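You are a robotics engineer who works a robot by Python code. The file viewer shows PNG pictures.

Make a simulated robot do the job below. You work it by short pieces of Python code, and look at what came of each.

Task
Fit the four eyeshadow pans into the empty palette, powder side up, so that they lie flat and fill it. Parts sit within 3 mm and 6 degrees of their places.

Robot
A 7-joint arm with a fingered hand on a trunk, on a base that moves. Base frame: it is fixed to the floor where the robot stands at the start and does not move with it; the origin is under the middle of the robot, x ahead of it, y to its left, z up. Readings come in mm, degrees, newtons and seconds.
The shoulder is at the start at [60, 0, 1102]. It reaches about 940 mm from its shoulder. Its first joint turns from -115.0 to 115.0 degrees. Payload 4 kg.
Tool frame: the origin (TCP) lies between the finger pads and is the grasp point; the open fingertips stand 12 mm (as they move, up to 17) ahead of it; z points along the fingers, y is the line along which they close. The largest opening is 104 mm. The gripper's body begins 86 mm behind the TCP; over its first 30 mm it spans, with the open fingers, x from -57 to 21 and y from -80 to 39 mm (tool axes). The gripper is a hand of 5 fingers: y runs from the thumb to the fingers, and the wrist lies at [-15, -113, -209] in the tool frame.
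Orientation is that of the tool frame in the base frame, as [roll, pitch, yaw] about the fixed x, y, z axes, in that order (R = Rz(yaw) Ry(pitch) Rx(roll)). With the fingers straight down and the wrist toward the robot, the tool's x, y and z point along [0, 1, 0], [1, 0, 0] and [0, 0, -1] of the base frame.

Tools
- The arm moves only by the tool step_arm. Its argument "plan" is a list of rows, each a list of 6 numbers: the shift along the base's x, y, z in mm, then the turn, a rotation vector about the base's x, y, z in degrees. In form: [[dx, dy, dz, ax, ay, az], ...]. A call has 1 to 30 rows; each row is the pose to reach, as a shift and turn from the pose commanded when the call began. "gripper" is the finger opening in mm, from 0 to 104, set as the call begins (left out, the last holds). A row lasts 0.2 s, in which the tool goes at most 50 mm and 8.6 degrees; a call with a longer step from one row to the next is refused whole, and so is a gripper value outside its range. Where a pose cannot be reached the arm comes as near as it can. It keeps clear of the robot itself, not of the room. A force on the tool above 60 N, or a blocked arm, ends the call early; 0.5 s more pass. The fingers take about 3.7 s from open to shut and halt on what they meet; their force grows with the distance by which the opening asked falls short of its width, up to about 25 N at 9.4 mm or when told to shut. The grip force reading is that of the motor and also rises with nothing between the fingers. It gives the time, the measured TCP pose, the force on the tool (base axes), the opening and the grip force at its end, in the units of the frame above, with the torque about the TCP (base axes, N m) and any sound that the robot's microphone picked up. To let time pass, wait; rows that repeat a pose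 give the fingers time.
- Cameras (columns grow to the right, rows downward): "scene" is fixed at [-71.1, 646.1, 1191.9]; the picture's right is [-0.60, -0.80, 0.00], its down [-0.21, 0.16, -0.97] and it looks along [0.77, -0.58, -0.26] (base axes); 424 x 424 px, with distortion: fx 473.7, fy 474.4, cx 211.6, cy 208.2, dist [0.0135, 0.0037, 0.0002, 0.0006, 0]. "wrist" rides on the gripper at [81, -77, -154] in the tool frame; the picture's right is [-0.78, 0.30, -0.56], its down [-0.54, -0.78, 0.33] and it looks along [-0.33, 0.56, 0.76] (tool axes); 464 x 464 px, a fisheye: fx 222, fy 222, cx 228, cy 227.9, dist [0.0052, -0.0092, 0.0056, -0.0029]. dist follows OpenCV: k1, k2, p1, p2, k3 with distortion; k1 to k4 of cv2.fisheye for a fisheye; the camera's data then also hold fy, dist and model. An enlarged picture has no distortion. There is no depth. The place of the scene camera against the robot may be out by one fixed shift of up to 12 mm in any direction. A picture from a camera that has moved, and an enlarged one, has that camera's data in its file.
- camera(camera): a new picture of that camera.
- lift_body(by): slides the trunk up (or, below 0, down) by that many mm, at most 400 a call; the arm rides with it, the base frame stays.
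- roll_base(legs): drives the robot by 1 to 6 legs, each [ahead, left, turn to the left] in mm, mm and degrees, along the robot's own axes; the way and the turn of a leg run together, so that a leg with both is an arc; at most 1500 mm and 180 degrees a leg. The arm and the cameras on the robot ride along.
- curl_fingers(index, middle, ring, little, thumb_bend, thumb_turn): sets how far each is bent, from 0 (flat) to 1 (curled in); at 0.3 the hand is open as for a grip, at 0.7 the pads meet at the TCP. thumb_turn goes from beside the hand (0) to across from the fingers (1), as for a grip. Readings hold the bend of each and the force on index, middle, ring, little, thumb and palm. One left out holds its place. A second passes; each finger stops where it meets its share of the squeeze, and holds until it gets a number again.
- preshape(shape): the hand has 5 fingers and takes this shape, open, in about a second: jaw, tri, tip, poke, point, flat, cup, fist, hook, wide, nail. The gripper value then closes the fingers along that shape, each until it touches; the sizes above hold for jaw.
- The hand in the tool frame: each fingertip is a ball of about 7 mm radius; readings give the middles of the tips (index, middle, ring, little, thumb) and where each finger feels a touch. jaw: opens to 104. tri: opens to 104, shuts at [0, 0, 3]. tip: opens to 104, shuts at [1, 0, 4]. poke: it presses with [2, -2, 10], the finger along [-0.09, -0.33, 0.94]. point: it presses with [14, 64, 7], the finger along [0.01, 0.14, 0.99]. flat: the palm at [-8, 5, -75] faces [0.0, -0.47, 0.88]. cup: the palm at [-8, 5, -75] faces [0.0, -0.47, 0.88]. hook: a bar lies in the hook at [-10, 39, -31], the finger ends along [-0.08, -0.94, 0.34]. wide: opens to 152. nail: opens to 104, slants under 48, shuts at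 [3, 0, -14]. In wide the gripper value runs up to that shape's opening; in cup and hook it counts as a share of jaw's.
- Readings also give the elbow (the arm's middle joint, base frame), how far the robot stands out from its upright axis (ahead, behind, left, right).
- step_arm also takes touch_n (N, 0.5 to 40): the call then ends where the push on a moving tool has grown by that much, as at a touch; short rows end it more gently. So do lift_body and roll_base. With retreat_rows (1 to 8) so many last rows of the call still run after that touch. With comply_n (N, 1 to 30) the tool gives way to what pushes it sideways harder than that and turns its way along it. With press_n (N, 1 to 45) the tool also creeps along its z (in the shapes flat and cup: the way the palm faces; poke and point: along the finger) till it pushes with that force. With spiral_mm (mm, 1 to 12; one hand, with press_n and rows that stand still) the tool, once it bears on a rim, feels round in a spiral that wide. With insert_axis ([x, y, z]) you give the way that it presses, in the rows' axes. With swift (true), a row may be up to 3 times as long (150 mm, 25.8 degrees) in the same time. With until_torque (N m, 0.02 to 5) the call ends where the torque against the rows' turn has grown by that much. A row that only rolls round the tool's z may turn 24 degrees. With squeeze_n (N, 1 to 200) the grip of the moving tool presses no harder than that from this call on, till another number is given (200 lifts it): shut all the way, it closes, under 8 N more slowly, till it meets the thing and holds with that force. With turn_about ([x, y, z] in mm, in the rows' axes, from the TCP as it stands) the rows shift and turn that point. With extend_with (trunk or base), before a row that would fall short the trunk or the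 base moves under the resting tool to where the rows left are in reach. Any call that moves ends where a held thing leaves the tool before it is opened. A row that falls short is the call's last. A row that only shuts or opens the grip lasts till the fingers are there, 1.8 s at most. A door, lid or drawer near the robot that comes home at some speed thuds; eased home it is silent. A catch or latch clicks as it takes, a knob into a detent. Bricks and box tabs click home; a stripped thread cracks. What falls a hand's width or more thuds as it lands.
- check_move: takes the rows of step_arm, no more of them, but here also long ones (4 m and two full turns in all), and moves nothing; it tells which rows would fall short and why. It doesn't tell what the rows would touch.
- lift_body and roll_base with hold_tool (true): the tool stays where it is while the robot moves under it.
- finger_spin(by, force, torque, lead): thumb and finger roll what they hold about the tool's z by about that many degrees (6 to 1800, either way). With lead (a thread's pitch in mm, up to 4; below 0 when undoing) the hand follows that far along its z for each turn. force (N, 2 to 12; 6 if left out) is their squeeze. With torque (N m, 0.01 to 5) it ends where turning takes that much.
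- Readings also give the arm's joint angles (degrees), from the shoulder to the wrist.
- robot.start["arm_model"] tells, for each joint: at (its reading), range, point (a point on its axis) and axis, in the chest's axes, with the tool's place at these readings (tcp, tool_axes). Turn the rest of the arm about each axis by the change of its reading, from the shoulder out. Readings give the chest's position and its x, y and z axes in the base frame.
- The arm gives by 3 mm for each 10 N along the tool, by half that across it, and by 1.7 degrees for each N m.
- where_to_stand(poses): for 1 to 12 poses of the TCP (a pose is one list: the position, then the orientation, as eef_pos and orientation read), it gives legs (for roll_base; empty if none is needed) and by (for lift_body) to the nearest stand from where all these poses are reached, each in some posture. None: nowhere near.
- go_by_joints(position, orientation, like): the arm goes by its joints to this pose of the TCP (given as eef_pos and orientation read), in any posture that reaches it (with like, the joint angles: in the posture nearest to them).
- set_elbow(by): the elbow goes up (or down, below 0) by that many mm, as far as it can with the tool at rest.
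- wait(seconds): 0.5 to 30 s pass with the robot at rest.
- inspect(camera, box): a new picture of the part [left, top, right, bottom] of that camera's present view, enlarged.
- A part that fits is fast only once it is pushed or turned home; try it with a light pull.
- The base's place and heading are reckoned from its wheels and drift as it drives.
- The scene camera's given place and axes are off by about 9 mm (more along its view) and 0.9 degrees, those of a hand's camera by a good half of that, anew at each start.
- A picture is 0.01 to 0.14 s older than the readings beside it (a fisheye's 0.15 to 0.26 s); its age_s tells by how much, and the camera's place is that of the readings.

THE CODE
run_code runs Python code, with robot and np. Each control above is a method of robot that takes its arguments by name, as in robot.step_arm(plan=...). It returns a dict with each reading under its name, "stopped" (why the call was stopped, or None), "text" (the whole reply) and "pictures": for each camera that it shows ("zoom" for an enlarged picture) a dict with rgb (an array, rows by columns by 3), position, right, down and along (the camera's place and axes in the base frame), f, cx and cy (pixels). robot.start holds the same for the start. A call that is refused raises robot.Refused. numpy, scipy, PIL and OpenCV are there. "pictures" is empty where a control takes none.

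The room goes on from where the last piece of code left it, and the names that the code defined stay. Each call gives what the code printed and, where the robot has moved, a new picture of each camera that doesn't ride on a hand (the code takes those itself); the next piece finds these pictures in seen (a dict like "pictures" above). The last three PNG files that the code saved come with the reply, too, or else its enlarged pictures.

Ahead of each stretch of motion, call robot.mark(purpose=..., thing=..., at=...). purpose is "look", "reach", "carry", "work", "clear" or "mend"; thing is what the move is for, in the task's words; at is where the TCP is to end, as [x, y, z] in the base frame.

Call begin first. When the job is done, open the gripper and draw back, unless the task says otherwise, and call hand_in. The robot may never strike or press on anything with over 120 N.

Request:
begin()

```text
The code runs in /workdir/runs/start0.
time: 0.0
eef_pos: [448.1, 492.4, 1076.5]
orientation: [-180.0, -0.1, 90.0]
force: [1.3, 0.3, 0.4]
wrist_torque: [0.02, 0.01, 0.02]
finger_gap: 103.9
grip_force: 0.0
shape: jaw
bend: [0.3, 0.3, 0.3, 0.3, 0.3, 0.97]
finger forces: [0.0, 0.0, 0.0, 0.1, 0.0, 0.1]
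fingertips: [[5.9, 58.0, 2.7], [-11.2, 58.7, 3.1], [-27.9, 59.2, -0.6], [-43.0, 57.1, -18.5], [-0.4, -58.9, 1.9]]
joint angles: [-83.9, 43.1, -42.8, 68.9, -2.6, 53.7, 56.8]
elbow: [85.2, 238.2, 1360.0]
trunk travel left (down, up): [-682.0, 308.0]
robot x, y, heading: [0.0, -2.9, 0.2]
stands out: [524.0, 276.0, 535.0, 276.0]
chest position: [1.1, 2.7, 1102.3]
chest axes: [[1.0, 0.0, -0.0008], [0.0, 1.0, -0.0024], [0.0008, 0.0024, 1.0]]
at 0 s; pictures: scene
```

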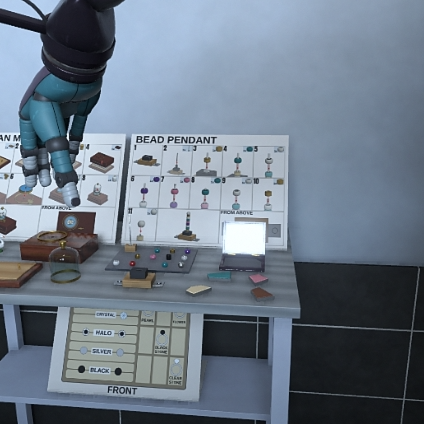

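```python
import numpy as np, cv2
from PIL import Image
print({k:v for k,v in robot.start.items() if k not in('pictures','text')})
p=robot.start['pictures']['scene']; print({k:v for k,v in p.items() if k!='rgb'})
z=robot.inspect(camera='scene',box=[180,210,290,320])
print(z['text']); Z1=z['pictures']['zoom'];print({k:v for k,v in Z1.items() if k!='rgb'},Z1['rgb'].shape)
Image.fromarray(Z1['rgb']).save('z1.png')
w=robot.camera(camera='wrist');W0=w['pictures']['wrist'];print({k:v for k,v in W0.items() if k!='rgb'})
Image.fromarray(W0['rgb']).resize((928,928)).save('w0.png')
```

```text
{'stopped': None, 'time': 0.0, 'eef_pos': [448.1, 492.4, 1076.5], 'orientation': [-180.0, -0.1, 90.0], 'force': [1.3, 0.3, 0.4], 'wrist_torque': [0.02, 0.01, 0.02], 'finger_gap': 103.9, 'grip_force': 0.0, 'shape': 'jaw', 'bend': [0.3, 0.3, 0.3, 0.3, 0.3, 0.97], 'finger forces': [0.0, 0.0, 0.0, 0.1, 0.0, 0.1], 'fingertips': [[5.9, 58.0, 2.7], [-11.2, 58.7, 3.1], [-27.9, 59.2, -0.6], [-43.0, 57.1, -18.5], [-0.4, -58.9, 1.9]], 'joint angles': [-83.9, 43.1, -42.8, 68.9, -2.6, 53.7, 56.8], 'elbow': [85.2, 238.2, 1360.0], 'trunk travel left (down, up)': [-682.0, 308.0], 'robot x, y, heading': [0.0, -2.9, 0.2], 'stands out': [524.0, 276.0, 535.0, 276.0], 'chest position': [1.1, 2.7, 1102.3], 'chest axes': [[1.0, 0.0, -0.0008], [0.0, 1.0, -0.0024], [0.0008, 0.0024, 1.0]], 'arm_model': {'at': [-83.94, 43.13, -42.81, 68.87, -2.59, 53.7, 56.76], 'range': [[-112.0, 112.0], [-18.0, 155.0], [-147.0, 147.0], [2.0, 152.0], [-164.0, 164.0], [-115.0, 115.0], [-172.0, 172.0]], 'point': [[59.2, -2.4, -99.8], [59.2, -2.6, 0.2], [66.7, 68.6, 77.0], [84.2, 234.7, 256.2], [163.7, 310.3, 233.5], [332.5, 471.0, 185.3], [374.7, 471.3, 129.5]], 'axis': [[0.0008, 0.0024, -1.0], [-0.9944, 0.1056, -0.0005], [0.0716, 0.678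, 0.7315], [-0.6768, 0.5718, -0.4637], [0.7092, 0.6753, -0.2026], [-0.6672, 0.5501, -0.5023], [0.6034, 0.0038, -0.7974]], 'slides': [False, False, False, False, False, False, False], 'tcp': [446.4, 487.0, -23.6], 'tool_axes': [[-0.0005, 1.0, 0.0044], [1.0, 0.0005, 0.002], [0.002, 0.0044, -1.0]]}}
{'position': array([ -71.1,  646.1, 1191.9]), 'right': array([-0.6023, -0.7983,  0.    ]), 'down': array([-0.2068,  0.156 , -0.9659]), 'along': array([ 0.771 , -0.5818, -0.259 ]), 'f': 473.7, 'cx': 211.6, 'cy': 208.2, 'fy': 474.4, 'dist': array([0.0135, 0.0037, 0.0002, 0.0006, 0.    ]), 'model': 'radial', 'age_s': 0.025}
3.86 times; it has an f, cx and cy of its own
{'position': array([ -71.1,  646.1, 1191.9]), 'right': array([-0.6023, -0.7983,  0.    ]), 'down': array([-0.2068,  0.156 , -0.9659]), 'along': array([ 0.771 , -0.5818, -0.259 ]), 'f': 1827.1, 'cx': 121.7, 'cy': -6.8, 'age_s': 0.025} (424, 424, 3)
{'position': array([ 369.5,  571.8, 1229.3]), 'right': array([ 0.2954, -0.7766,  0.5564]), 'down': array([-0.7774, -0.534 , -0.3323]), 'along': array([ 0.5552, -0.3344, -0.7615]), 'f': 222.0, 'cx': 228.0, 'cy': 227.9, 'fy': 222.0, 'dist': array([ 0.0052, -0.0092,  0.0056, -0.0029]), 'model': 'fisheye', 'age_s': 0.197}
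at 0 s; pictures: z1.png, w0.png
```

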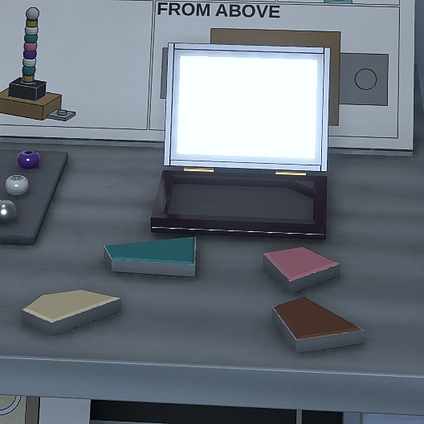

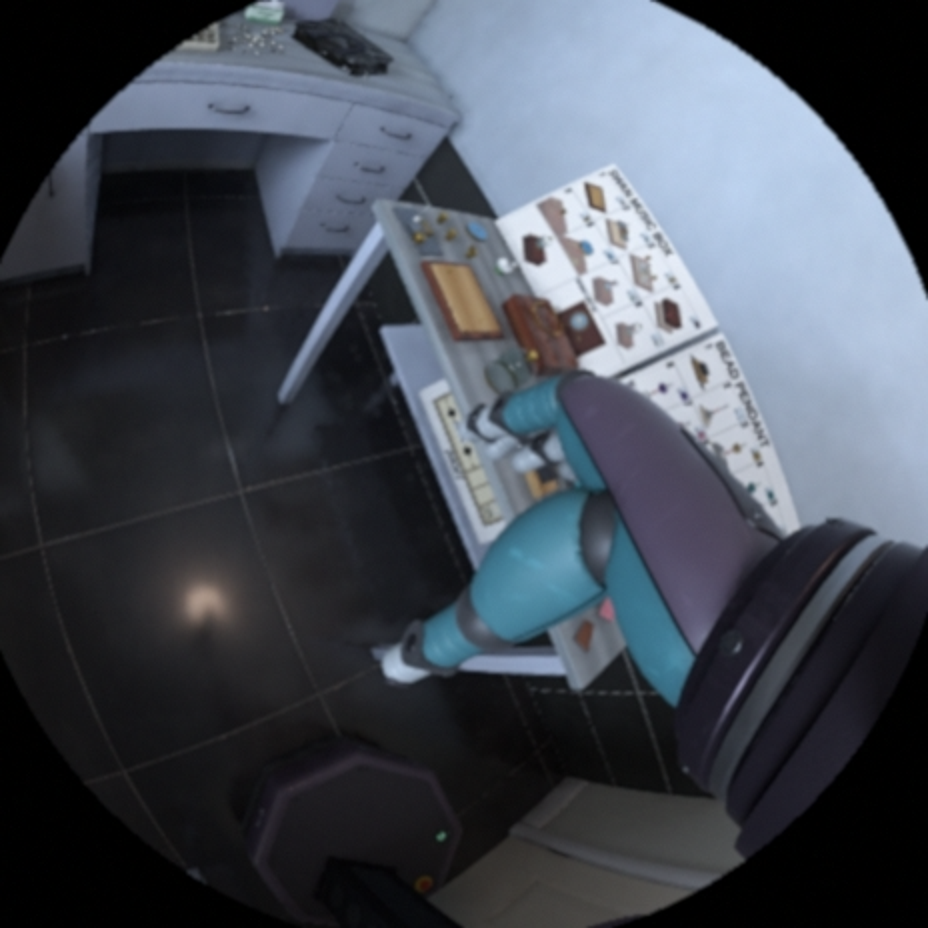

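```python
def zoom(cam,box,name=None,scale=2):
    z=robot.inspect(camera=cam,box=box)['pictures']['zoom']
    if name:
        im=Image.fromarray(z['rgb']); im.resize((im.width*scale,im.height*scale),Image.BICUBIC).save(name)
    return z
ZA=zoom('scene',[180,245,245,310],'za.png')
ZB=zoom('scene',[215,240,280,305],'zb.png')
ZC=zoom('wrist',[260,280,340,360],'zc.png')
for z in (ZA,ZB,ZC): print({k:v for k,v in z.items() if k!='rgb'},z['rgb'].shape)
```

```text
{'position': array([ -71.1,  646.1, 1191.9]), 'right': array([-0.6023, -0.7983,  0.    ]), 'down': array([-0.2068,  0.156 , -0.9659]), 'along': array([ 0.771 , -0.5818, -0.259 ]), 'f': 3091.3, 'cx': 206.0, 'cy': -239.4, 'age_s': 0.025} (424, 424, 3)
{'position': array([ -71.1,  646.1, 1191.9]), 'right': array([-0.6023, -0.7983,  0.    ]), 'down': array([-0.2068,  0.156 , -0.9659]), 'along': array([ 0.771 , -0.5818, -0.259 ]), 'f': 3091.3, 'cx': -22.0, 'cy': -206.7, 'age_s': 0.025} (424, 424, 3)
{'position': array([ 369.5,  571.8, 1229.3]), 'right': array([ 0.2954, -0.7766,  0.5564]), 'down': array([-0.7774, -0.534 , -0.3323]), 'along': array([ 0.5552, -0.3344, -0.7615]), 'f': 903.2, 'cx': -123.6, 'cy': -217.3, 'age_s': 0.197} (464, 464, 3)
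at 0 s; pictures: za.png, zb.png, zc.png
```

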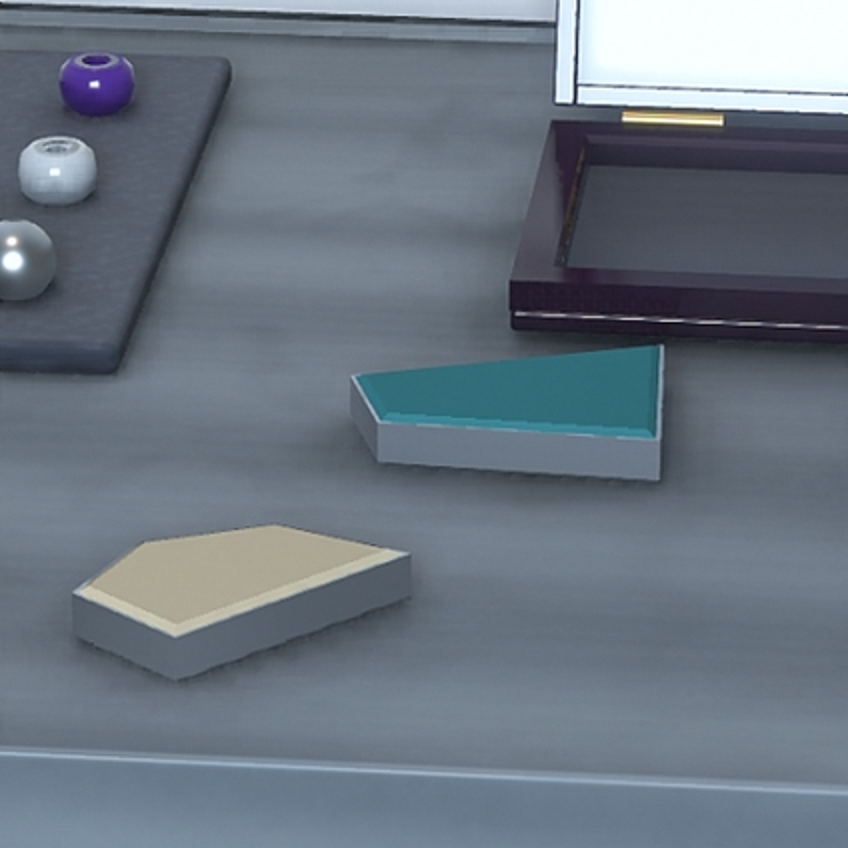

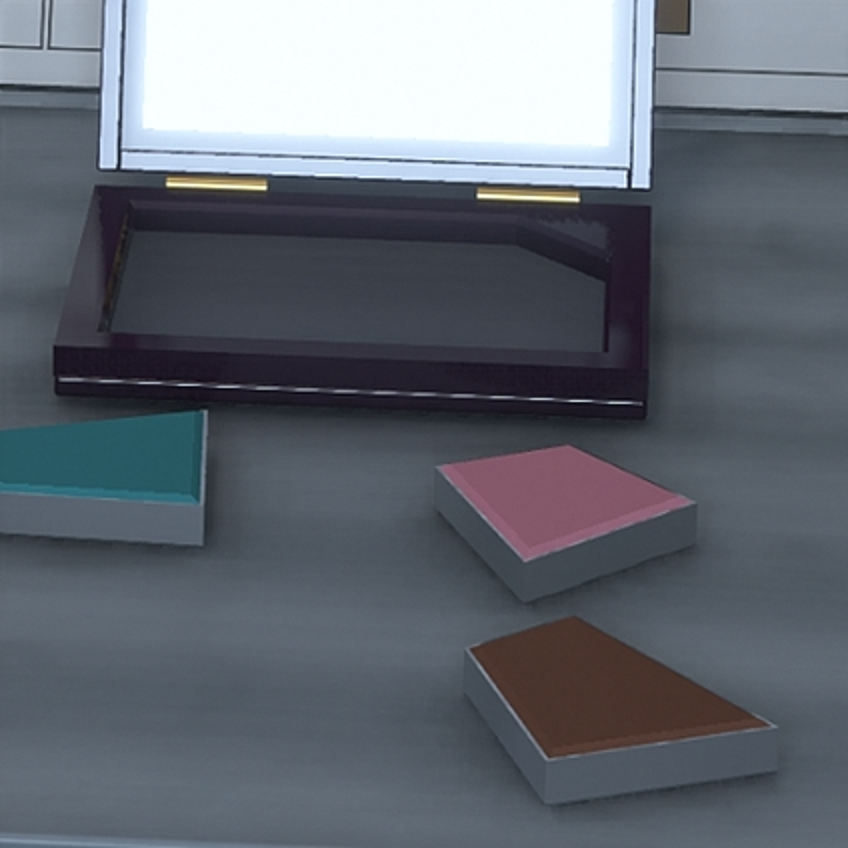

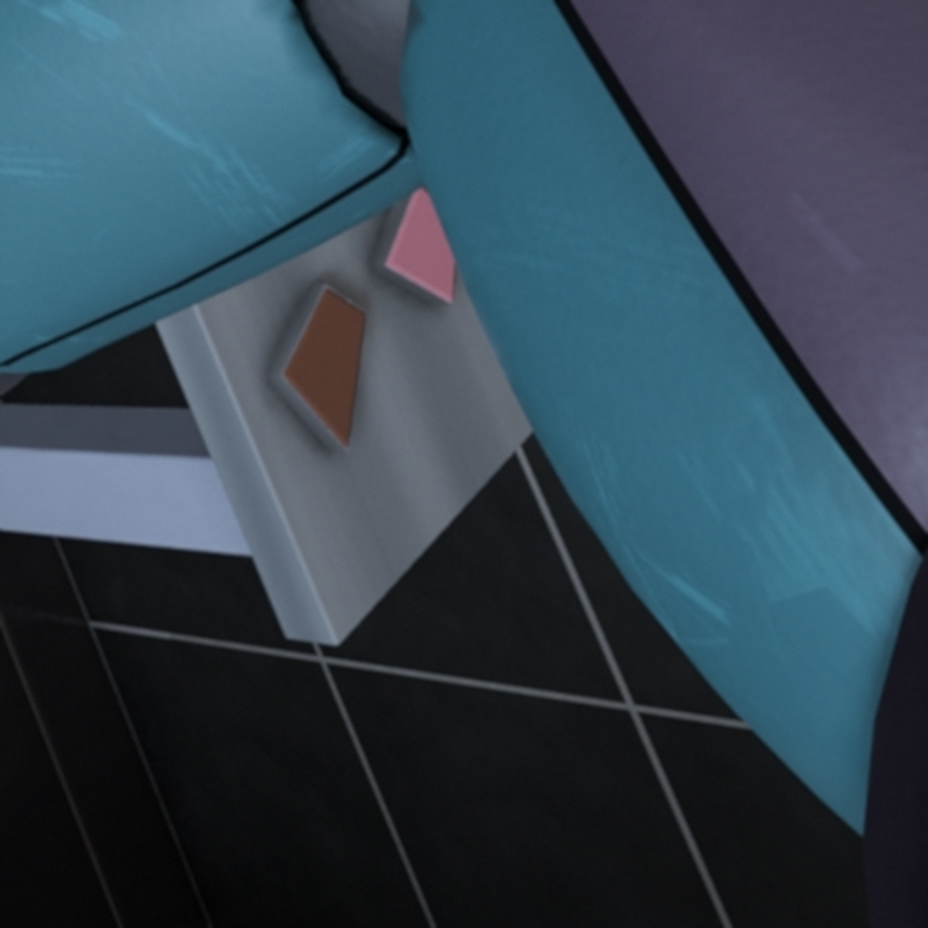

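```python
def ray(c,u,v):
    fx=c['f'];fy=c.get('fy',fx)
    if c.get('model')=='fisheye':
        K=np.array([[fx,0,c['cx']],[0,fy,c['cy']],[0,0,1.]])
        xd=(u-c['cx'])/fx;yd=(v-c['cy'])/fy;td=np.hypot(xd,yd);t=td;k=c['dist']
        for _ in range(20): t=td/(1+k[0]*t**2+k[1]*t**4+k[2]*t**6+k[3]*t**8)
        s=np.sin(t)/max(td,1e-9); d=np.array([xd*s,yd*s,np.cos(t)])
    elif c.get('model')=='radial':
        K=np.array([[fx,0,c['cx']],[0,fy,c['cy']],[0,0,1.]])
        q=cv2.undistortPoints(np.array([[[u,v]]],float),K,np.array(c['dist']))[0,0]; d=np.array([q[0],q[1],1])
    else: d=np.array([(u-c['cx'])/fx,(v-c['cy'])/fy,1])
    d=d[0]*np.array(c['right'])+d[1]*np.array(c['down'])+d[2]*np.array(c['along'])
    return np.array(c['position'],float),d/np.linalg.norm(d)
def onz(c,u,v,z):
    o,d=ray(c,u,v); return o+d*(z-o[2])/d[2]
def tri(rs):
    A=sum(np.eye(3)-np.outer(d,d) for o,d in rs);b=sum((np.eye(3)-np.outer(d,d))@o for o,d in rs)
    p=np.linalg.solve(A,b);return p,[np.linalg.norm(np.cross(p-o,d)) for o,d in rs]
np.set_printoptions(precision=1,suppress=True)
h=lambda u,v:((u+.5)/2-.5,(v+.5)/2-.5)
for a,b in [((548,759),(285,375)),((777,726),(346,448)),((466,650),(325,286)),((574,617),(366,313)),((526,561),(385,264)),((696,503),(451,302))]:
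    print(tri([ray(ZB,*h(*a)),ray(ZC,*h(*b))]))
```

```text
(array([545.8,  79. , 782.6]), [np.float64(8.956100519435518), np.float64(8.956100519435301)])
(array([534.6,  43.5, 781.2]), [np.float64(9.722138170686565), np.float64(9.722138170686504)])
(array([581.4,  64.2, 782.3]), [np.float64(9.574887839319688), np.float64(9.574887839319663)])
(array([580.8,  42. , 781.9]), [np.float64(9.480400654818338), np.float64(9.48040065481849)])
(array([601.5,  33.8, 781.5]), [np.float64(9.916810147548523), np.float64(9.91681014754847)])
(array([603.1,  -4.9, 780.3]), [np.float64(10.17725164868658), np.float64(10.177251648686433)])
at 0 s; pictures: none, as the robot has not moved
```

```python
px={'brown':(ZB,[(548,759),(777,726),(574,617),(466,650)]),
'pink':(ZB,[(526,561),(696,503),(570,446),(435,467)]),
'teal':(ZA,[(379,422),(660,438),(664,345),(351,376)]),
'beige':(ZA,[(176,637),(410,553),(275,525),(146,542),(74,595)]),
'inner':(ZB,[(100,333),(607,352),(612,256),(520,226),(131,204)]),
'outer':(ZB,[(54,345),(647,369),(652,207),(96,186)])}
P0={}
for k,(c,l) in px.items():
    P=np.array([onz(c,*h(*q),782 if k not in('inner','outer') else 784) for q in l]);P0[k]=P
    e=np.roll(P,-1,0)-P;L=np.linalg.norm(e,axis=1);a=np.degrees(np.arctan2(e[:,1],e[:,0]))
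    print(k,'c',P.mean(0),'\n',P[:,:2].round(1).tolist(),'\nL',L,'dir',a,'int',180-(a-np.roll(a,1))%360,'area',cv2.contourArea(P[:,:2].astype(np.float32)))
# heights
def hgt(c,top,bot,zt):
    p=onz(c,*h(*top),zt);o,d=ray(c,*h(*bot));t=np.linalg.norm(p[:2]-o[:2])/np.linalg.norm(d[:2]);return zt-(o+d*t)[2]
print(hgt(ZB,(548,759),(546,804),782),hgt(ZA,(660,438),(659,480),782),hgt(ZB,(647,369),(645,417),784),hgt(ZB,(520,226),(519,246),784))
ZD=zoom('scene',[100,190,310,330],'zd.png')
```

```text
brown c [568.7  41.1 782. ] 
 [[554.0, 63.3], [541.5, 27.9], [589.2, 25.7], [590.3, 47.5]] 
L [37.5 47.8 21.8 39.6] dir [-109.5   -2.6   87.2  156.5] int [ 85.9  73.1  90.2 110.7] area 1261.241011765669
pink c [626.9  -5.1 782. ] 
 [[609.8, 17.3], [610.2, -20.8], [640.4, -20.4], [647.4, 3.7]] 
L [38.  30.2 25.1 40. ] dir [-89.3   0.7  73.8 160.1] int [ 69.5  90.  106.8  93.7] area 1075.4756452853762
teal c [687.7  52.2 782. ] 
 [[692.1, 77.1], [658.9, 44.1], [689.2, 18.5], [710.6, 69.3]] 
L [46.8 39.6 55.1 20. ] dir [-135.1  -40.2   67.2  156.9] int [112.1  85.1  72.6  90.2] area 1476.1036715933005
beige c [661.  132.1 782. ] 
 [[644.9, 151.2], [647.7, 104.2], [669.2, 114.9], [676.2, 135.1], [666.8, 155.2]] 
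L [47.1 24.  21.3 22.2 22.3] dir [ -86.5   26.7   70.7  115.2 -169.6] int [ 96.9  66.8 136.  135.5 104.8] area 1131.5364011076745
inner c [714.9 -45.7 784. ] 
 [[724.1, 14.5], [663.9, -50.6], [697.3, -82.8], [718.7, -79.7], [770.7, -29.7]] 
L [88.6 46.4 21.6 72.1 64.2] dir [-132.7  -44.     8.3   43.9  136.5] int [ 89.3  91.2 127.7 144.4  87.4] area 5363.515362730977
outer c [718.  -40.7 784. ] 
 [[724.5, 24.4], [654.0, -50.8], [711.2, -105.8], [782.0, -30.4]] 
L [103.1  79.4 103.4  79.4] dir [-133.2  -43.9   46.8  136.4] int [89.6 90.7 89.3 90.4] area 8194.06093615538
7.38258860462372 7.481577088230097 8.927885060354697 3.9228677288716653
at 0 s; pictures: zd.png
```

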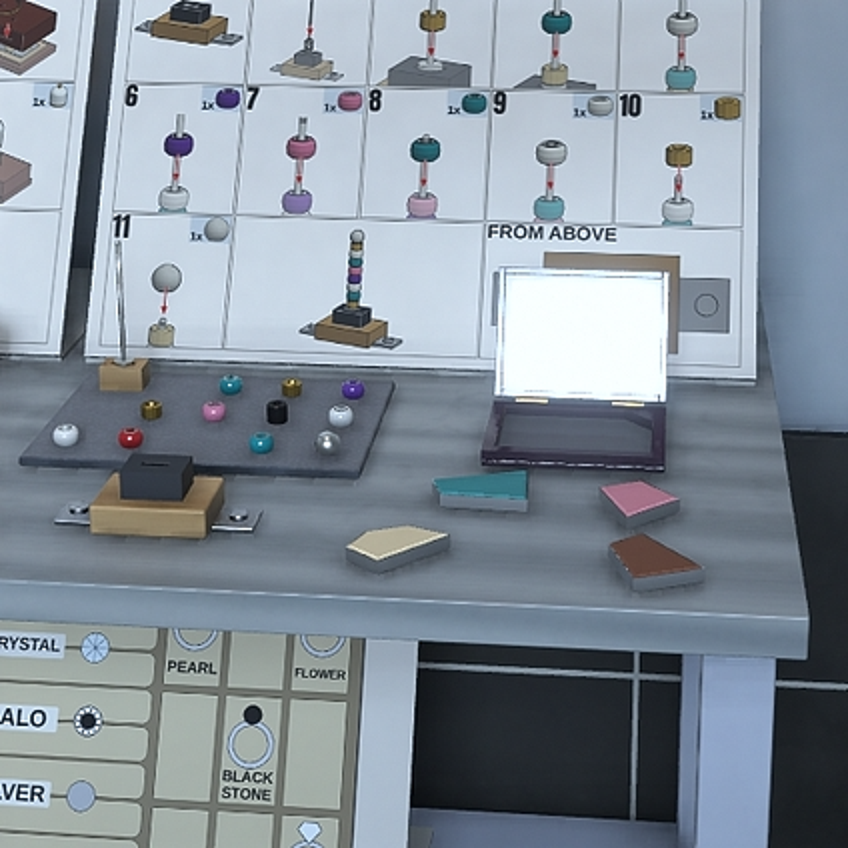

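```python
ZH=zoom('scene',[5,125,100,220],'zh.png')
ZW=zoom('wrist',[160,180,340,360],'zw.png')
ZL=zoom('scene',[210,212,275,277],'zl.png')
for n,q in dict(tab_fr=(808,617),tab_fl=(0,582),board_br=(755,380),board_bl=(84,358),mat_fr=(360,474),mat_br=(395,382),blk=(258,530),blk2=(205,535)).items(): print(n,onz(ZD,*h(*q),775))
```

```text
tab_fr [484.8  15.6 775. ]
tab_fl [749.3 304.4 775. ]
board_br [ 730.8 -201.5  775. ]
board_bl [1026.8  120.4  775. ]
mat_fr [755.3  86.3 775. ]
mat_br [865.9 -16.3 775. ]
blk [725.4 171.2 775. ]
blk2 [736.6 196.4 775. ]
at 0 s; pictures: zh.png, zw.png, zl.png
```

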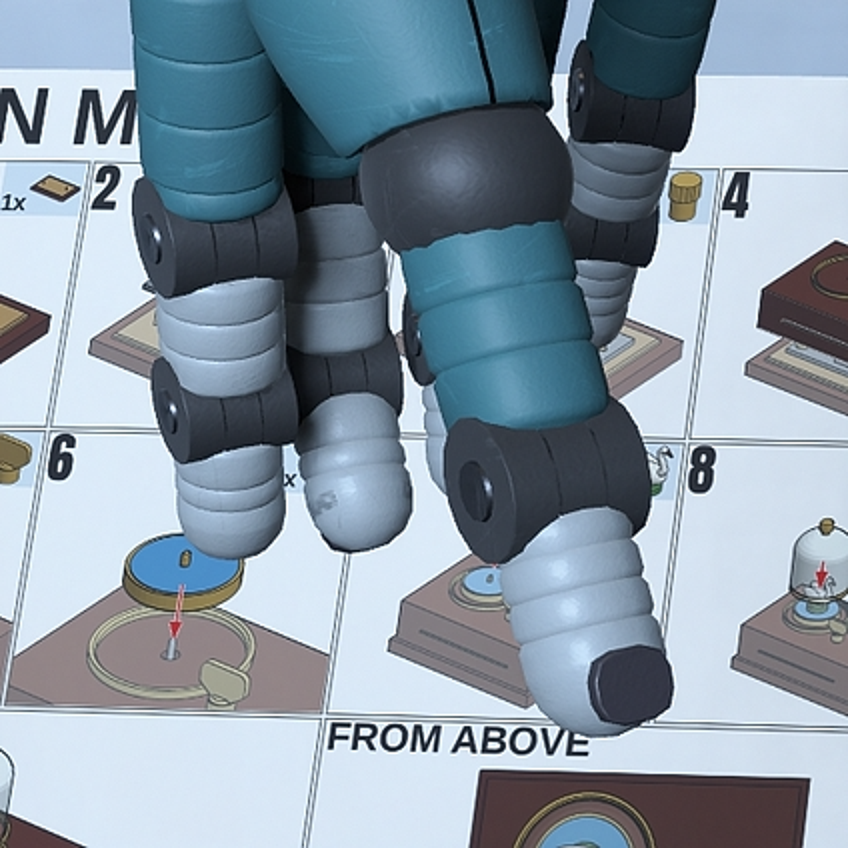

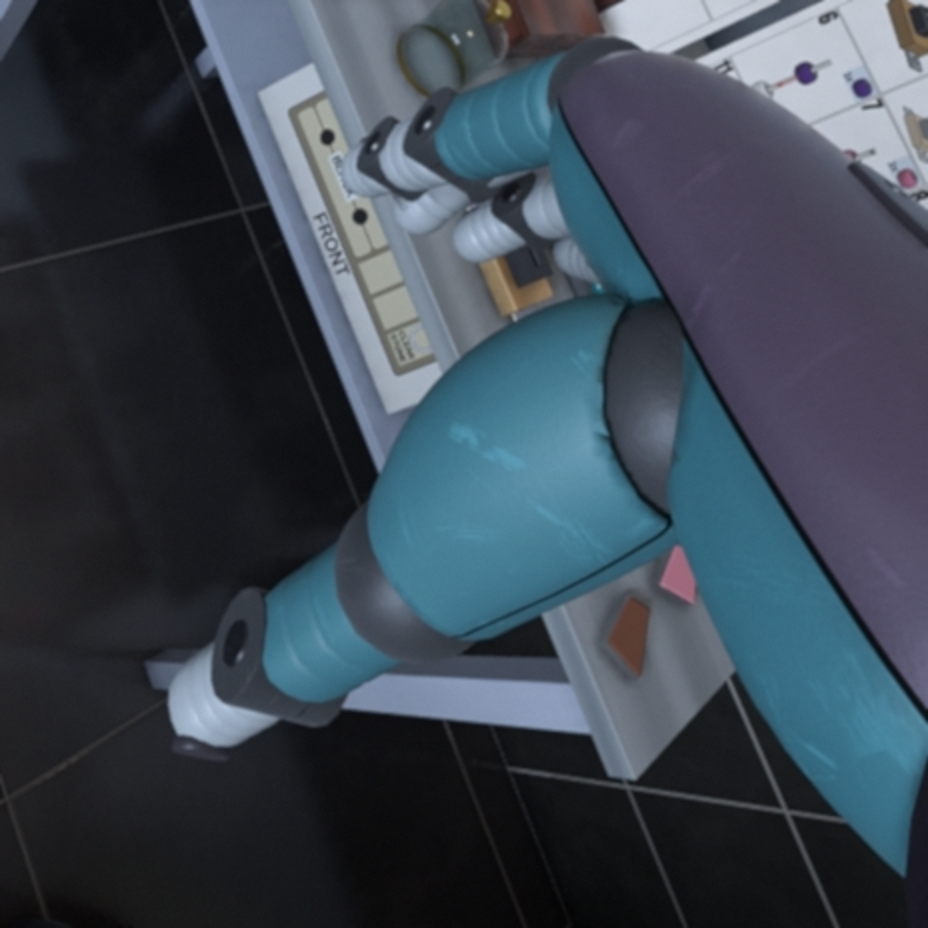

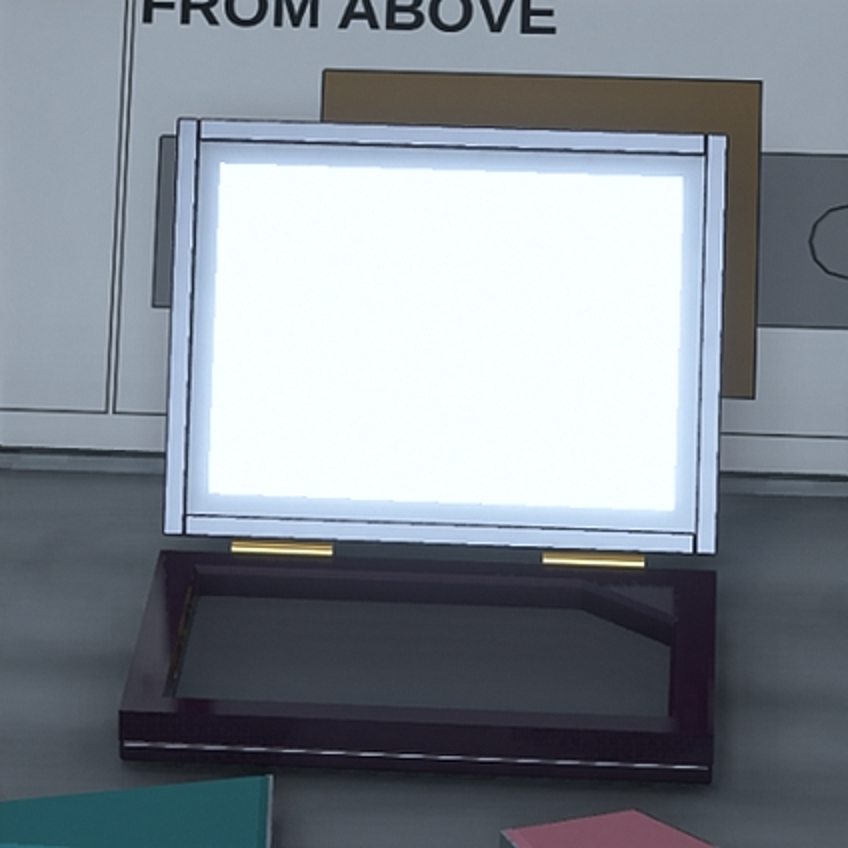

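```python
from scipy.spatial.transform import Rotation as Rot
from scipy.optimize import least_squares
def Rpsi(psi): return Rot.from_euler('xyz',[180,0,90+psi],degrees=True)
def Rof(r): return Rot.from_euler('xyz',r['orientation'],degrees=True)
cur=robot.start
p0=np.array(cur['eef_pos'])
for name,pos in dict(beige=(655,145,800),brown=(565,55,800),pal=(710,-30,800)).items():
  for sg in(-1,1):
    d=np.array(pos)-p0
    rows=[[*d,0,0,0]]+[[*d,0,0,sg*a] for a in range(20,260,20)]
    r=robot.check_move(plan=[[float(x) for x in q] for q in rows]);print(name,sg,r['text'])
```

```text
beige -1 would fall short: row 8, 9, 10, 11, 12, 13 (row 8: joint 4 at its end (1 is at the shoulder); short by 1.0 mm and 13.0 degrees; another posture of the arm reaches the last pose; with extend_with the robot looks for a place from which the rows are in reach)
fingertips at the last pose, as now bent (base frame): [[620.0, 191.0, 797.0], [634.0, 200.0, 796.0], [649.0, 209.0, 800.0], [663.0, 214.0, 819.0], [684.0, 92.0, 798.0]]
beige 1 would fall short: row 9, 10, 11, 12, 13 (row 9: joint 4 at its end (1 is at the shoulder); short by 1.0 mm and 20.0 degrees; another posture of the arm reaches the last pose; with extend_with the robot looks for a place from which the rows are in reach)
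fingertips at the last pose, as now bent (base frame): [[630.0, 90.0, 797.0], [615.0, 98.0, 796.0], [600.0, 106.0, 800.0], [588.0, 116.0, 819.0], [683.0, 195.0, 798.0]]
brown -1 would fall short: row 12, 13 (row 12: joint 6, 7 at its end (1 is at the shoulder); short by 2.0 mm and 22.0 degrees; another posture of the arm reaches the last pose; with extend_with the robot looks for a place from which the rows are in reach)
fingertips at the last pose, as now bent (base frame): [[530.0, 101.0, 797.0], [544.0, 110.0, 796.0], [559.0, 119.0, 800.0], [573.0, 124.0, 819.0], [594.0, 2.0, 798.0]]
brown 1 every row is in reach
fingertips at the last pose, as now bent (base frame): [[540.0, 0.0, 797.0], [525.0, 8.0, 796.0], [510.0, 16.0, 800.0], [498.0, 26.0, 819.0], [593.0, 105.0, 798.0]]
pal -1 would fall short: row 8, 9, 10, 11, 12, 13 (row 8: joint 4 at its end (1 is at the shoulder); short by 2.0 mm and 20.0 degrees; no clear posture reaches the last pose from here; it does with the base 100.0 mm ahead and 0.0 to the left; it does with the tool turned by [-8.0, -29.0, 0.0] degrees about the base axes; with extend_with the robot looks for a place from which the rows are in reach)
fingertips at the last pose, as now bent (base frame): [[675.0, 16.0, 797.0], [689.0, 25.0, 796.0], [704.0, 34.0, 800.0], [718.0, 39.0, 819.0], [739.0, -83.0, 798.0]]
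pal 1 would fall short: row 7, 8, 9, 10, 11, 12, 13 (row 7: joint 4 at its end (1 is at the shoulder); short by 2.0 mm and 20.0 degrees; the last pose is in reach with the trunk moved by -50.0 mm; with extend_with the robot looks for a place from which the rows are in reach)
fingertips at the last pose, as now bent (base frame): [[685.0, -85.0, 797.0], [670.0, -77.0, 796.0], [655.0, -69.0, 800.0], [643.0, -59.0, 819.0], [738.0, 20.0, 798.0]]
at 0 s; pictures: scene
```

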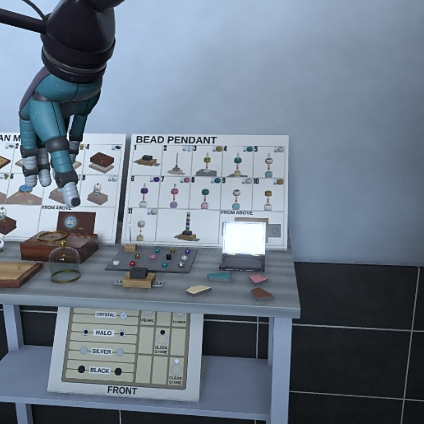

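```python
seq=[((655,145),-71),((712,-50),-140),((562,55),-190),((740,-20),-141),((680,62),-122),((688,-30),38),((620,10),-8),((718,5),-142)]
for sh in (70,90,110):
  for hgt_ in (790,850):
    rows=[]
    lastpsi=0;lastp=p0.copy()
    for (x,y),psi in seq:
        p=np.array([x-sh,y,hgt_])
        for f in (.34,.67,1):
            q=lastp+(p-lastp)*f;a=lastpsi+(psi-lastpsi)*f
            rows.append([float(v) for v in (*(q-p0),0,0,a)])
        lastp=p;lastpsi=psi
    print(sh,hgt_,robot.check_move(plan=rows)['text'].split('\n')[0])
```

```text
70 790 every row is in reach
70 850 every row is in reach
90 790 every row is in reach
90 850 every row is in reach
110 790 every row is in reach
110 850 every row is in reach
at 0 s; pictures: scene
```

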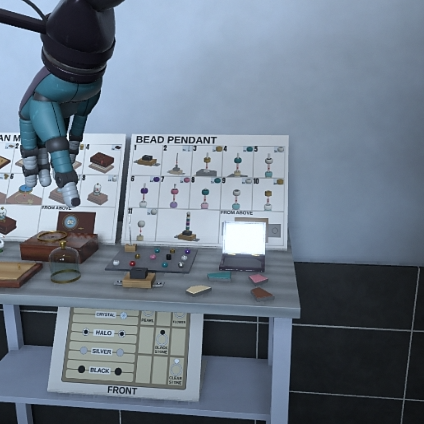

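```python
for q in [(580,780),(510,832),(400,905),(460,830),(440,775),(350,738)]: print(q,onz(W0,*h(*q),0),onz(W0,*h(*q),200))
print('leg',onz(W0,*h(372,655),0))
ZF=zoom('wrist',[120,300,330,464],'zf.png')
```

```text
(580, 780) [ 286.4 -980.4    0. ] [ 299.9 -727.9  200. ]
(510, 832) [  40.2 -678.8    0. ] [  93.8 -475.3  200. ]
(400, 905) [-293.5 -333.3    0. ] [-185.6 -186.   200. ]
(460, 830) [  29.9 -453.1    0. ] [  85.2 -286.3  200. ]
(440, 775) [ 213.6 -302.1    0. ] [ 238.9 -159.9  200. ]
(350, 738) [249.6  30.3   0. ] [269.1 118.4 200. ]
leg [507.2  58.5   0. ]
at 0 s; pictures: zf.png
```

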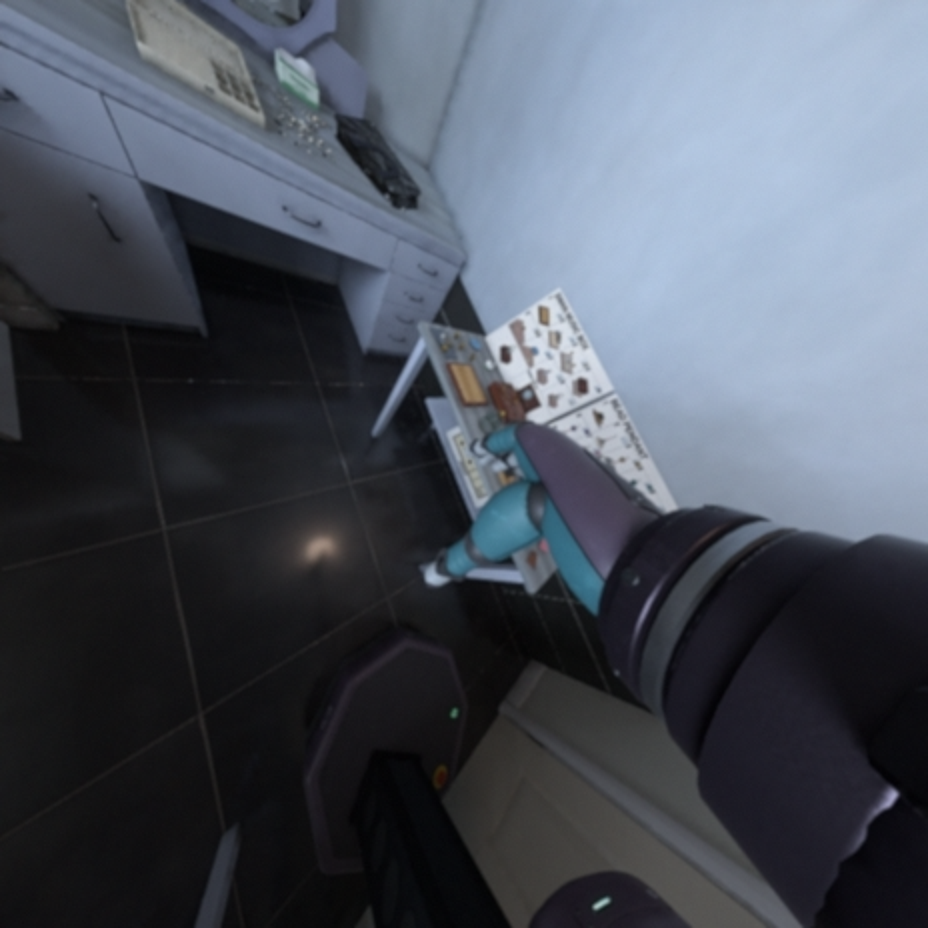

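```python
def show(r,full=False):
    ks=['stopped','time','eef_pos','orientation','force','finger_gap','grip_force','finger forces','fingertips','joint angles']
    if full: print(r['text'])
    else: print({k:r.get(k) for k in ks})
CMD={'p':None,'R':None}
def sync(r): CMD['p']=np.array(r['eef_pos'],float);CMD['R']=Rof(r)
def rows_for(way,vmax=42,wmax=7.5,smooth=True):
    # way: list of (pos, psi or Rotation); polyline with rounded corners and eased ends
    P=[CMD['p']];Rs=[CMD['R']]
    for p,a in way: P.append(np.array(p,float));Rs.append(Rs[-1] if a is None else (a if isinstance(a,Rot) else Rpsi(a)))
    rv=[(Rs[i+1]*Rs[i].inv()).as_rotvec(degrees=True) for i in range(len(way))]
    T=[max(np.linalg.norm(P[i+1]-P[i])/vmax,np.linalg.norm(rv[i])/wmax,1e-3) for i in range(len(way))]
    S=np.r_[0,np.cumsum(T)];n=int(np.ceil(S[-1]+ (1.0 if S[-1]>1 else 0)))
    w=np.ones(n)
    if n>2: w[0]=w[-1]=.5
    s=np.cumsum(w)/w.sum()*S[-1];out=[]
    for t in s:
        i=min(np.searchsorted(S,t,side='left')-1,len(way)-1);i=max(i,0);f=min((t-S[i])/T[i],1)
        out.append((P[i]+(P[i+1]-P[i])*f,Rot.from_rotvec(rv[i]*f,degrees=True)*Rs[i]))
    return out
def go(way,vmax=42,wmax=7.5,hold=0,**kw):
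    global last
    o=rows_for(way,vmax,wmax);o+=o[-1:]*hold
    plan=[[float(v) for v in (*(p-CMD['p']),*(R*CMD['R'].inv()).as_rotvec(degrees=True))] for p,R in o]
    r=robot.step_arm(plan=plan,**kw);last=r
    if r['stopped']: sync(r)
    else: CMD['p'],CMD['R']=o[-1]
    return r
robot.mark(purpose='reach',thing='beige eyeshadow pan',at=[652,146,785])
r=robot.roll_base(legs=[[90,0,0]]);show(r,True)
r=robot.preshape(shape='tip');show(r,True);sync(r)
```

```text
time: 1.5
eef_pos: [536.6, 494.1, 1075.1]
orientation: [-180.0, 0.0, 90.1]
force: [0.5, -0.9, 0.0]
wrist_torque: [-0.01, -0.01, 0.02]
finger_gap: 103.9
grip_force: 0.1
shape: jaw
bend: [0.3, 0.3, 0.3, 0.3, 0.3, 0.97]
finger forces: [0.0, 0.0, 0.0, 0.0, 0.1, 0.0]
fingertips: [[5.9, 58.0, 2.7], [-11.2, 58.7, 3.1], [-27.9, 59.2, -0.6], [-43.0, 57.1, -18.5], [-0.4, -58.9, 1.9]]
joint angles: [-83.8, 43.2, -42.7, 68.6, -2.5, 53.9, 56.7]
elbow: [175.1, 240.9, 1358.2]
trunk travel left (down, up): [-682.0, 308.0]
robot x, y, heading: [85.7, -1.8, -0.0]
stands out: [525.0, 276.0, 535.0, 276.0]
chest position: [89.7, 2.2, 1102.0]
chest axes: [[1.0, 0.0006, -0.001], [-0.0006, 1.0, -0.0024], [0.001, 0.0024, 1.0]]
time: 2.4
eef_pos: [536.3, 494.1, 1075.3]
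orientation: [-180.0, 0.0, 90.0]
force: [-0.6, 0.7, -0.1]
wrist_torque: [0.01, 0.0, -0.02]
finger_gap: 103.0
grip_force: 0.1
shape: tip
bend: [0.31, 0.9, 0.92, 0.92, 0.3, 0.97]
finger forces: [0.1, 0.0, 0.0, 0.1, 0.0, 0.1]
fingertips: [[1.3, 59.1, 3.4], [-9.1, -2.9, -43.2], [-25.3, -7.7, -50.3], [-37.2, -8.5, -55.0], [-0.4, -58.9, 1.9]]
joint angles: [-83.9, 43.2, -42.8, 68.7, -2.6, 53.9, 56.7]
elbow: [172.6, 239.1, 1358.3]
trunk travel left (down, up): [-682.0, 308.0]
robot x, y, heading: [85.9, -1.8, -0.0]
stands out: [515.0, 276.0, 535.0, 276.0]
chest position: [89.7, 2.2, 1102.0]
chest axes: [[1.0, 0.0007, -0.0007], [-0.0007, 1.0, -0.0024], [0.0007, 0.0024, 1.0]]
at 2 s; pictures: scene
```

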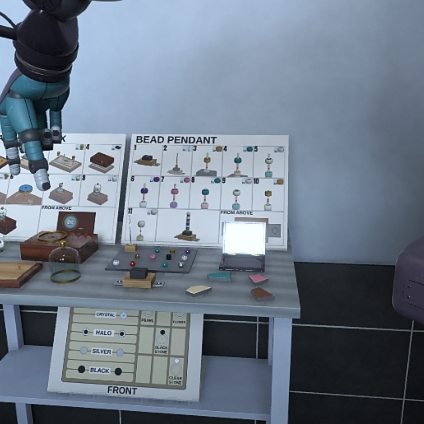

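```python
r=go([((615,175,895),-62)],gripper=64);show(r)
VIEWS=[]
def proj(c,P):
    P=np.atleast_2d(P)-np.array(c['position']);x=P@np.array(c['right']);y=P@np.array(c['down']);z=P@np.array(c['along'])
    fy=c.get('fy',c['f'])
    if c.get('model')=='fisheye':
        rr=np.hypot(x,y);t=np.arctan2(rr,z);k=c['dist'];td=t*(1+k[0]*t**2+k[1]*t**4+k[2]*t**6+k[3]*t**8)
        return np.c_[c['cx']+c['f']*td*x/rr,c['cy']+fy*td*y/rr]
    return np.c_[c['cx']+c['f']*x/z,c['cy']+fy*y/z]
def wrist(name='w.png'):
    W=robot.camera(camera='wrist')['pictures']['wrist']
    if name: Image.fromarray(W['rgb']).resize((928,928),Image.BICUBIC).save(name)
    return W
W1=wrist();r1=r
print({k:v for k,v in W1.items() if k!='rgb'})
for k,P in P0.items(): print(k,proj(W1,P.mean(0)+[-8,20,0]))
```

```text
{'stopped': None, 'time': 5.5, 'eef_pos': [612.7, 172.3, 898.7], 'orientation': [179.9, 0.0, 27.9], 'force': [-0.1, 0.9, 1.2], 'finger_gap': 65.3, 'grip_force': 0.1, 'finger forces': [0.1, 0.1, 0.0, 0.0, 0.1, 0.0], 'fingertips': [[-0.3, 38.0, 4.6], [-9.3, -2.8, -47.9], [-25.1, -6.2, -54.9], [-37.2, -8.4, -61.4], [1.0, -39.5, 3.4]], 'joint angles': [-69.6, 56.3, -53.3, 94.4, 6.7, 46.8, 89.2]}
{'position': array([ 647.4,  277.5, 1052.1]), 'right': array([-0.5, -0.6,  0.6]), 'down': array([-0.8,  0.4, -0.3]), 'along': array([-0. , -0.6, -0.8]), 'f': 222.0, 'cx': 228.0, 'cy': 227.9, 'fy': 222.0, 'dist': array([ 0., -0.,  0., -0.]), 'model': 'fisheye', 'age_s': 0.207}
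brown [[248.1 271.1]]
pink [[245.2 227.9]]
teal [[202.  210.9]]
beige [[171.2 251.2]]
inner [[232.3 177.6]]
outer [[229.7 177. ]]
at 6 s; pictures: scene, w.png
```

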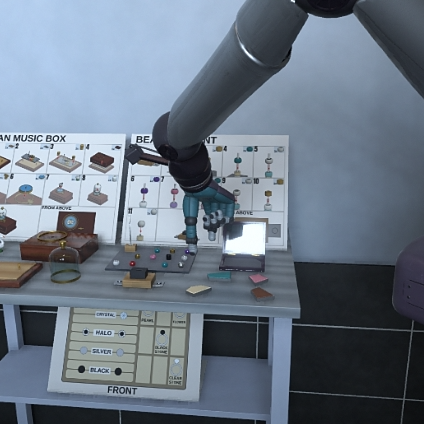

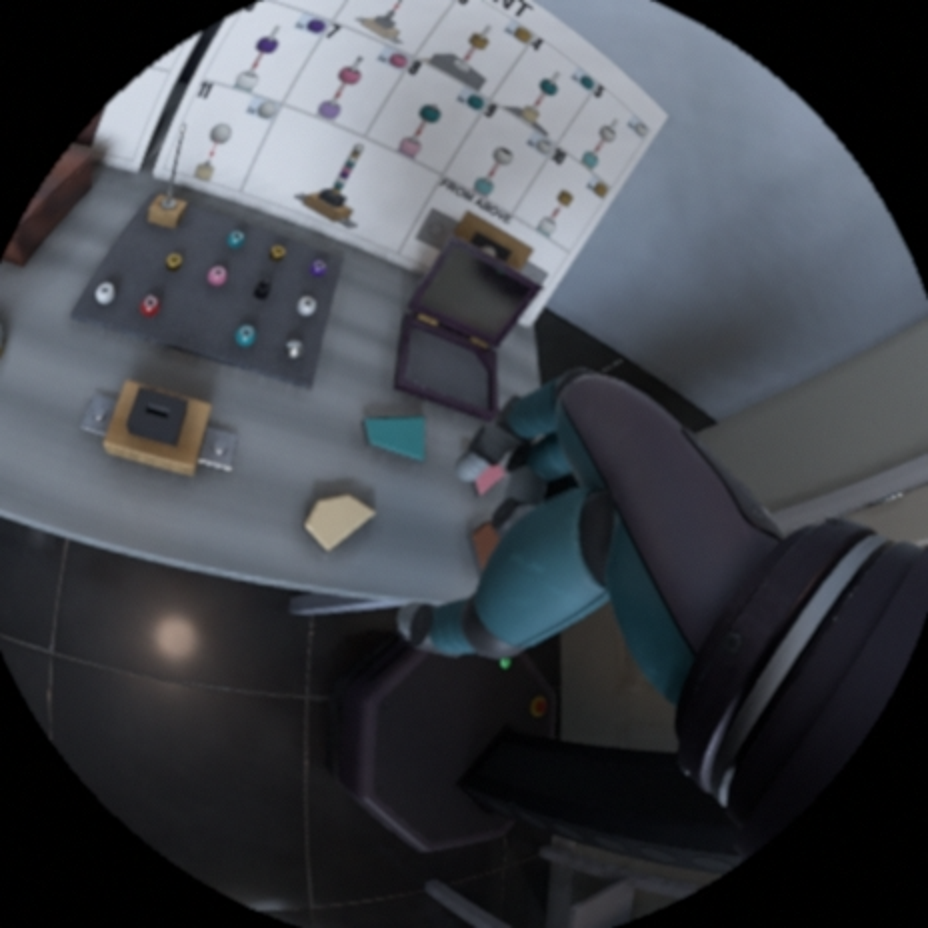

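```python
np.set_printoptions(precision=2,suppress=True)
def wz(cx,cy,half,name=None,cam='wrist'):
    return zoom(cam,[int(cx-half),int(cy-half),int(cx+half),int(cy+half)],name)
A1=wz(183,240,38,'a.png');A2=wz(226,180,38,'b.png');A3=wz(225,272,60,'c.png')
for z in (A1,A2,A3): print({k:v for k,v in z.items() if k!='rgb'})
print(r1['text'])
```

```text
{'position': array([ 647.4,  277.5, 1052.1]), 'right': array([-0.54, -0.63,  0.56]), 'down': array([-0.84,  0.43, -0.33]), 'along': array([-0.03, -0.65, -0.76]), 'f': 1262.2, 'cx': 504.0, 'cy': 157.4, 'age_s': 0.207}
{'position': array([ 647.4,  277.5, 1052.1]), 'right': array([-0.54, -0.63,  0.56]), 'down': array([-0.84,  0.43, -0.33]), 'along': array([-0.03, -0.65, -0.76]), 'f': 1264.1, 'cx': 244.5, 'cy': 520.4, 'age_s': 0.207}
{'position': array([ 647.4,  277.5, 1052.1]), 'right': array([-0.54, -0.63,  0.56]), 'down': array([-0.84,  0.43, -0.33]), 'along': array([-0.03, -0.65, -0.76]), 'f': 773.6, 'cx': 244.1, 'cy': 58.6, 'age_s': 0.207}
time: 5.5
eef_pos: [612.7, 172.3, 898.7]
orientation: [179.9, 0.0, 27.9]
force: [-0.1, 0.9, 1.2]
wrist_torque: [0.03, 0.01, -0.04]
finger_gap: 65.3
grip_force: 0.1
shape: tip
bend: [0.45, 0.93, 0.95, 0.96, 0.45, 1.0]
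finger forces: [0.1, 0.1, 0.0, 0.0, 0.1, 0.0]
fingertips: [[-0.3, 38.0, 4.6], [-9.3, -2.8, -47.9], [-25.1, -6.2, -54.9], [-37.2, -8.4, -61.4], [1.0, -39.5, 3.4]]
joint angles: [-69.6, 56.3, -53.3, 94.4, 6.7, 46.8, 89.2]
elbow: [250.1, 274.3, 1296.8]
joints allow a turn about the tool's z of: [120.0, -290.0]
trunk travel left (down, up): [-682.0, 308.0]
robot x, y, heading: [85.9, -1.8, -0.0]
stands out: [563.0, 276.0, 345.0, 276.0]
chest position: [90.2, 1.7, 1102.0]
chest axes: [[1.0, 0.0006, -0.0012], [-0.0006, 1.0, -0.0019], [0.0012, 0.0019, 1.0]]
at 6 s; pictures: a.png, b.png, c.png
```

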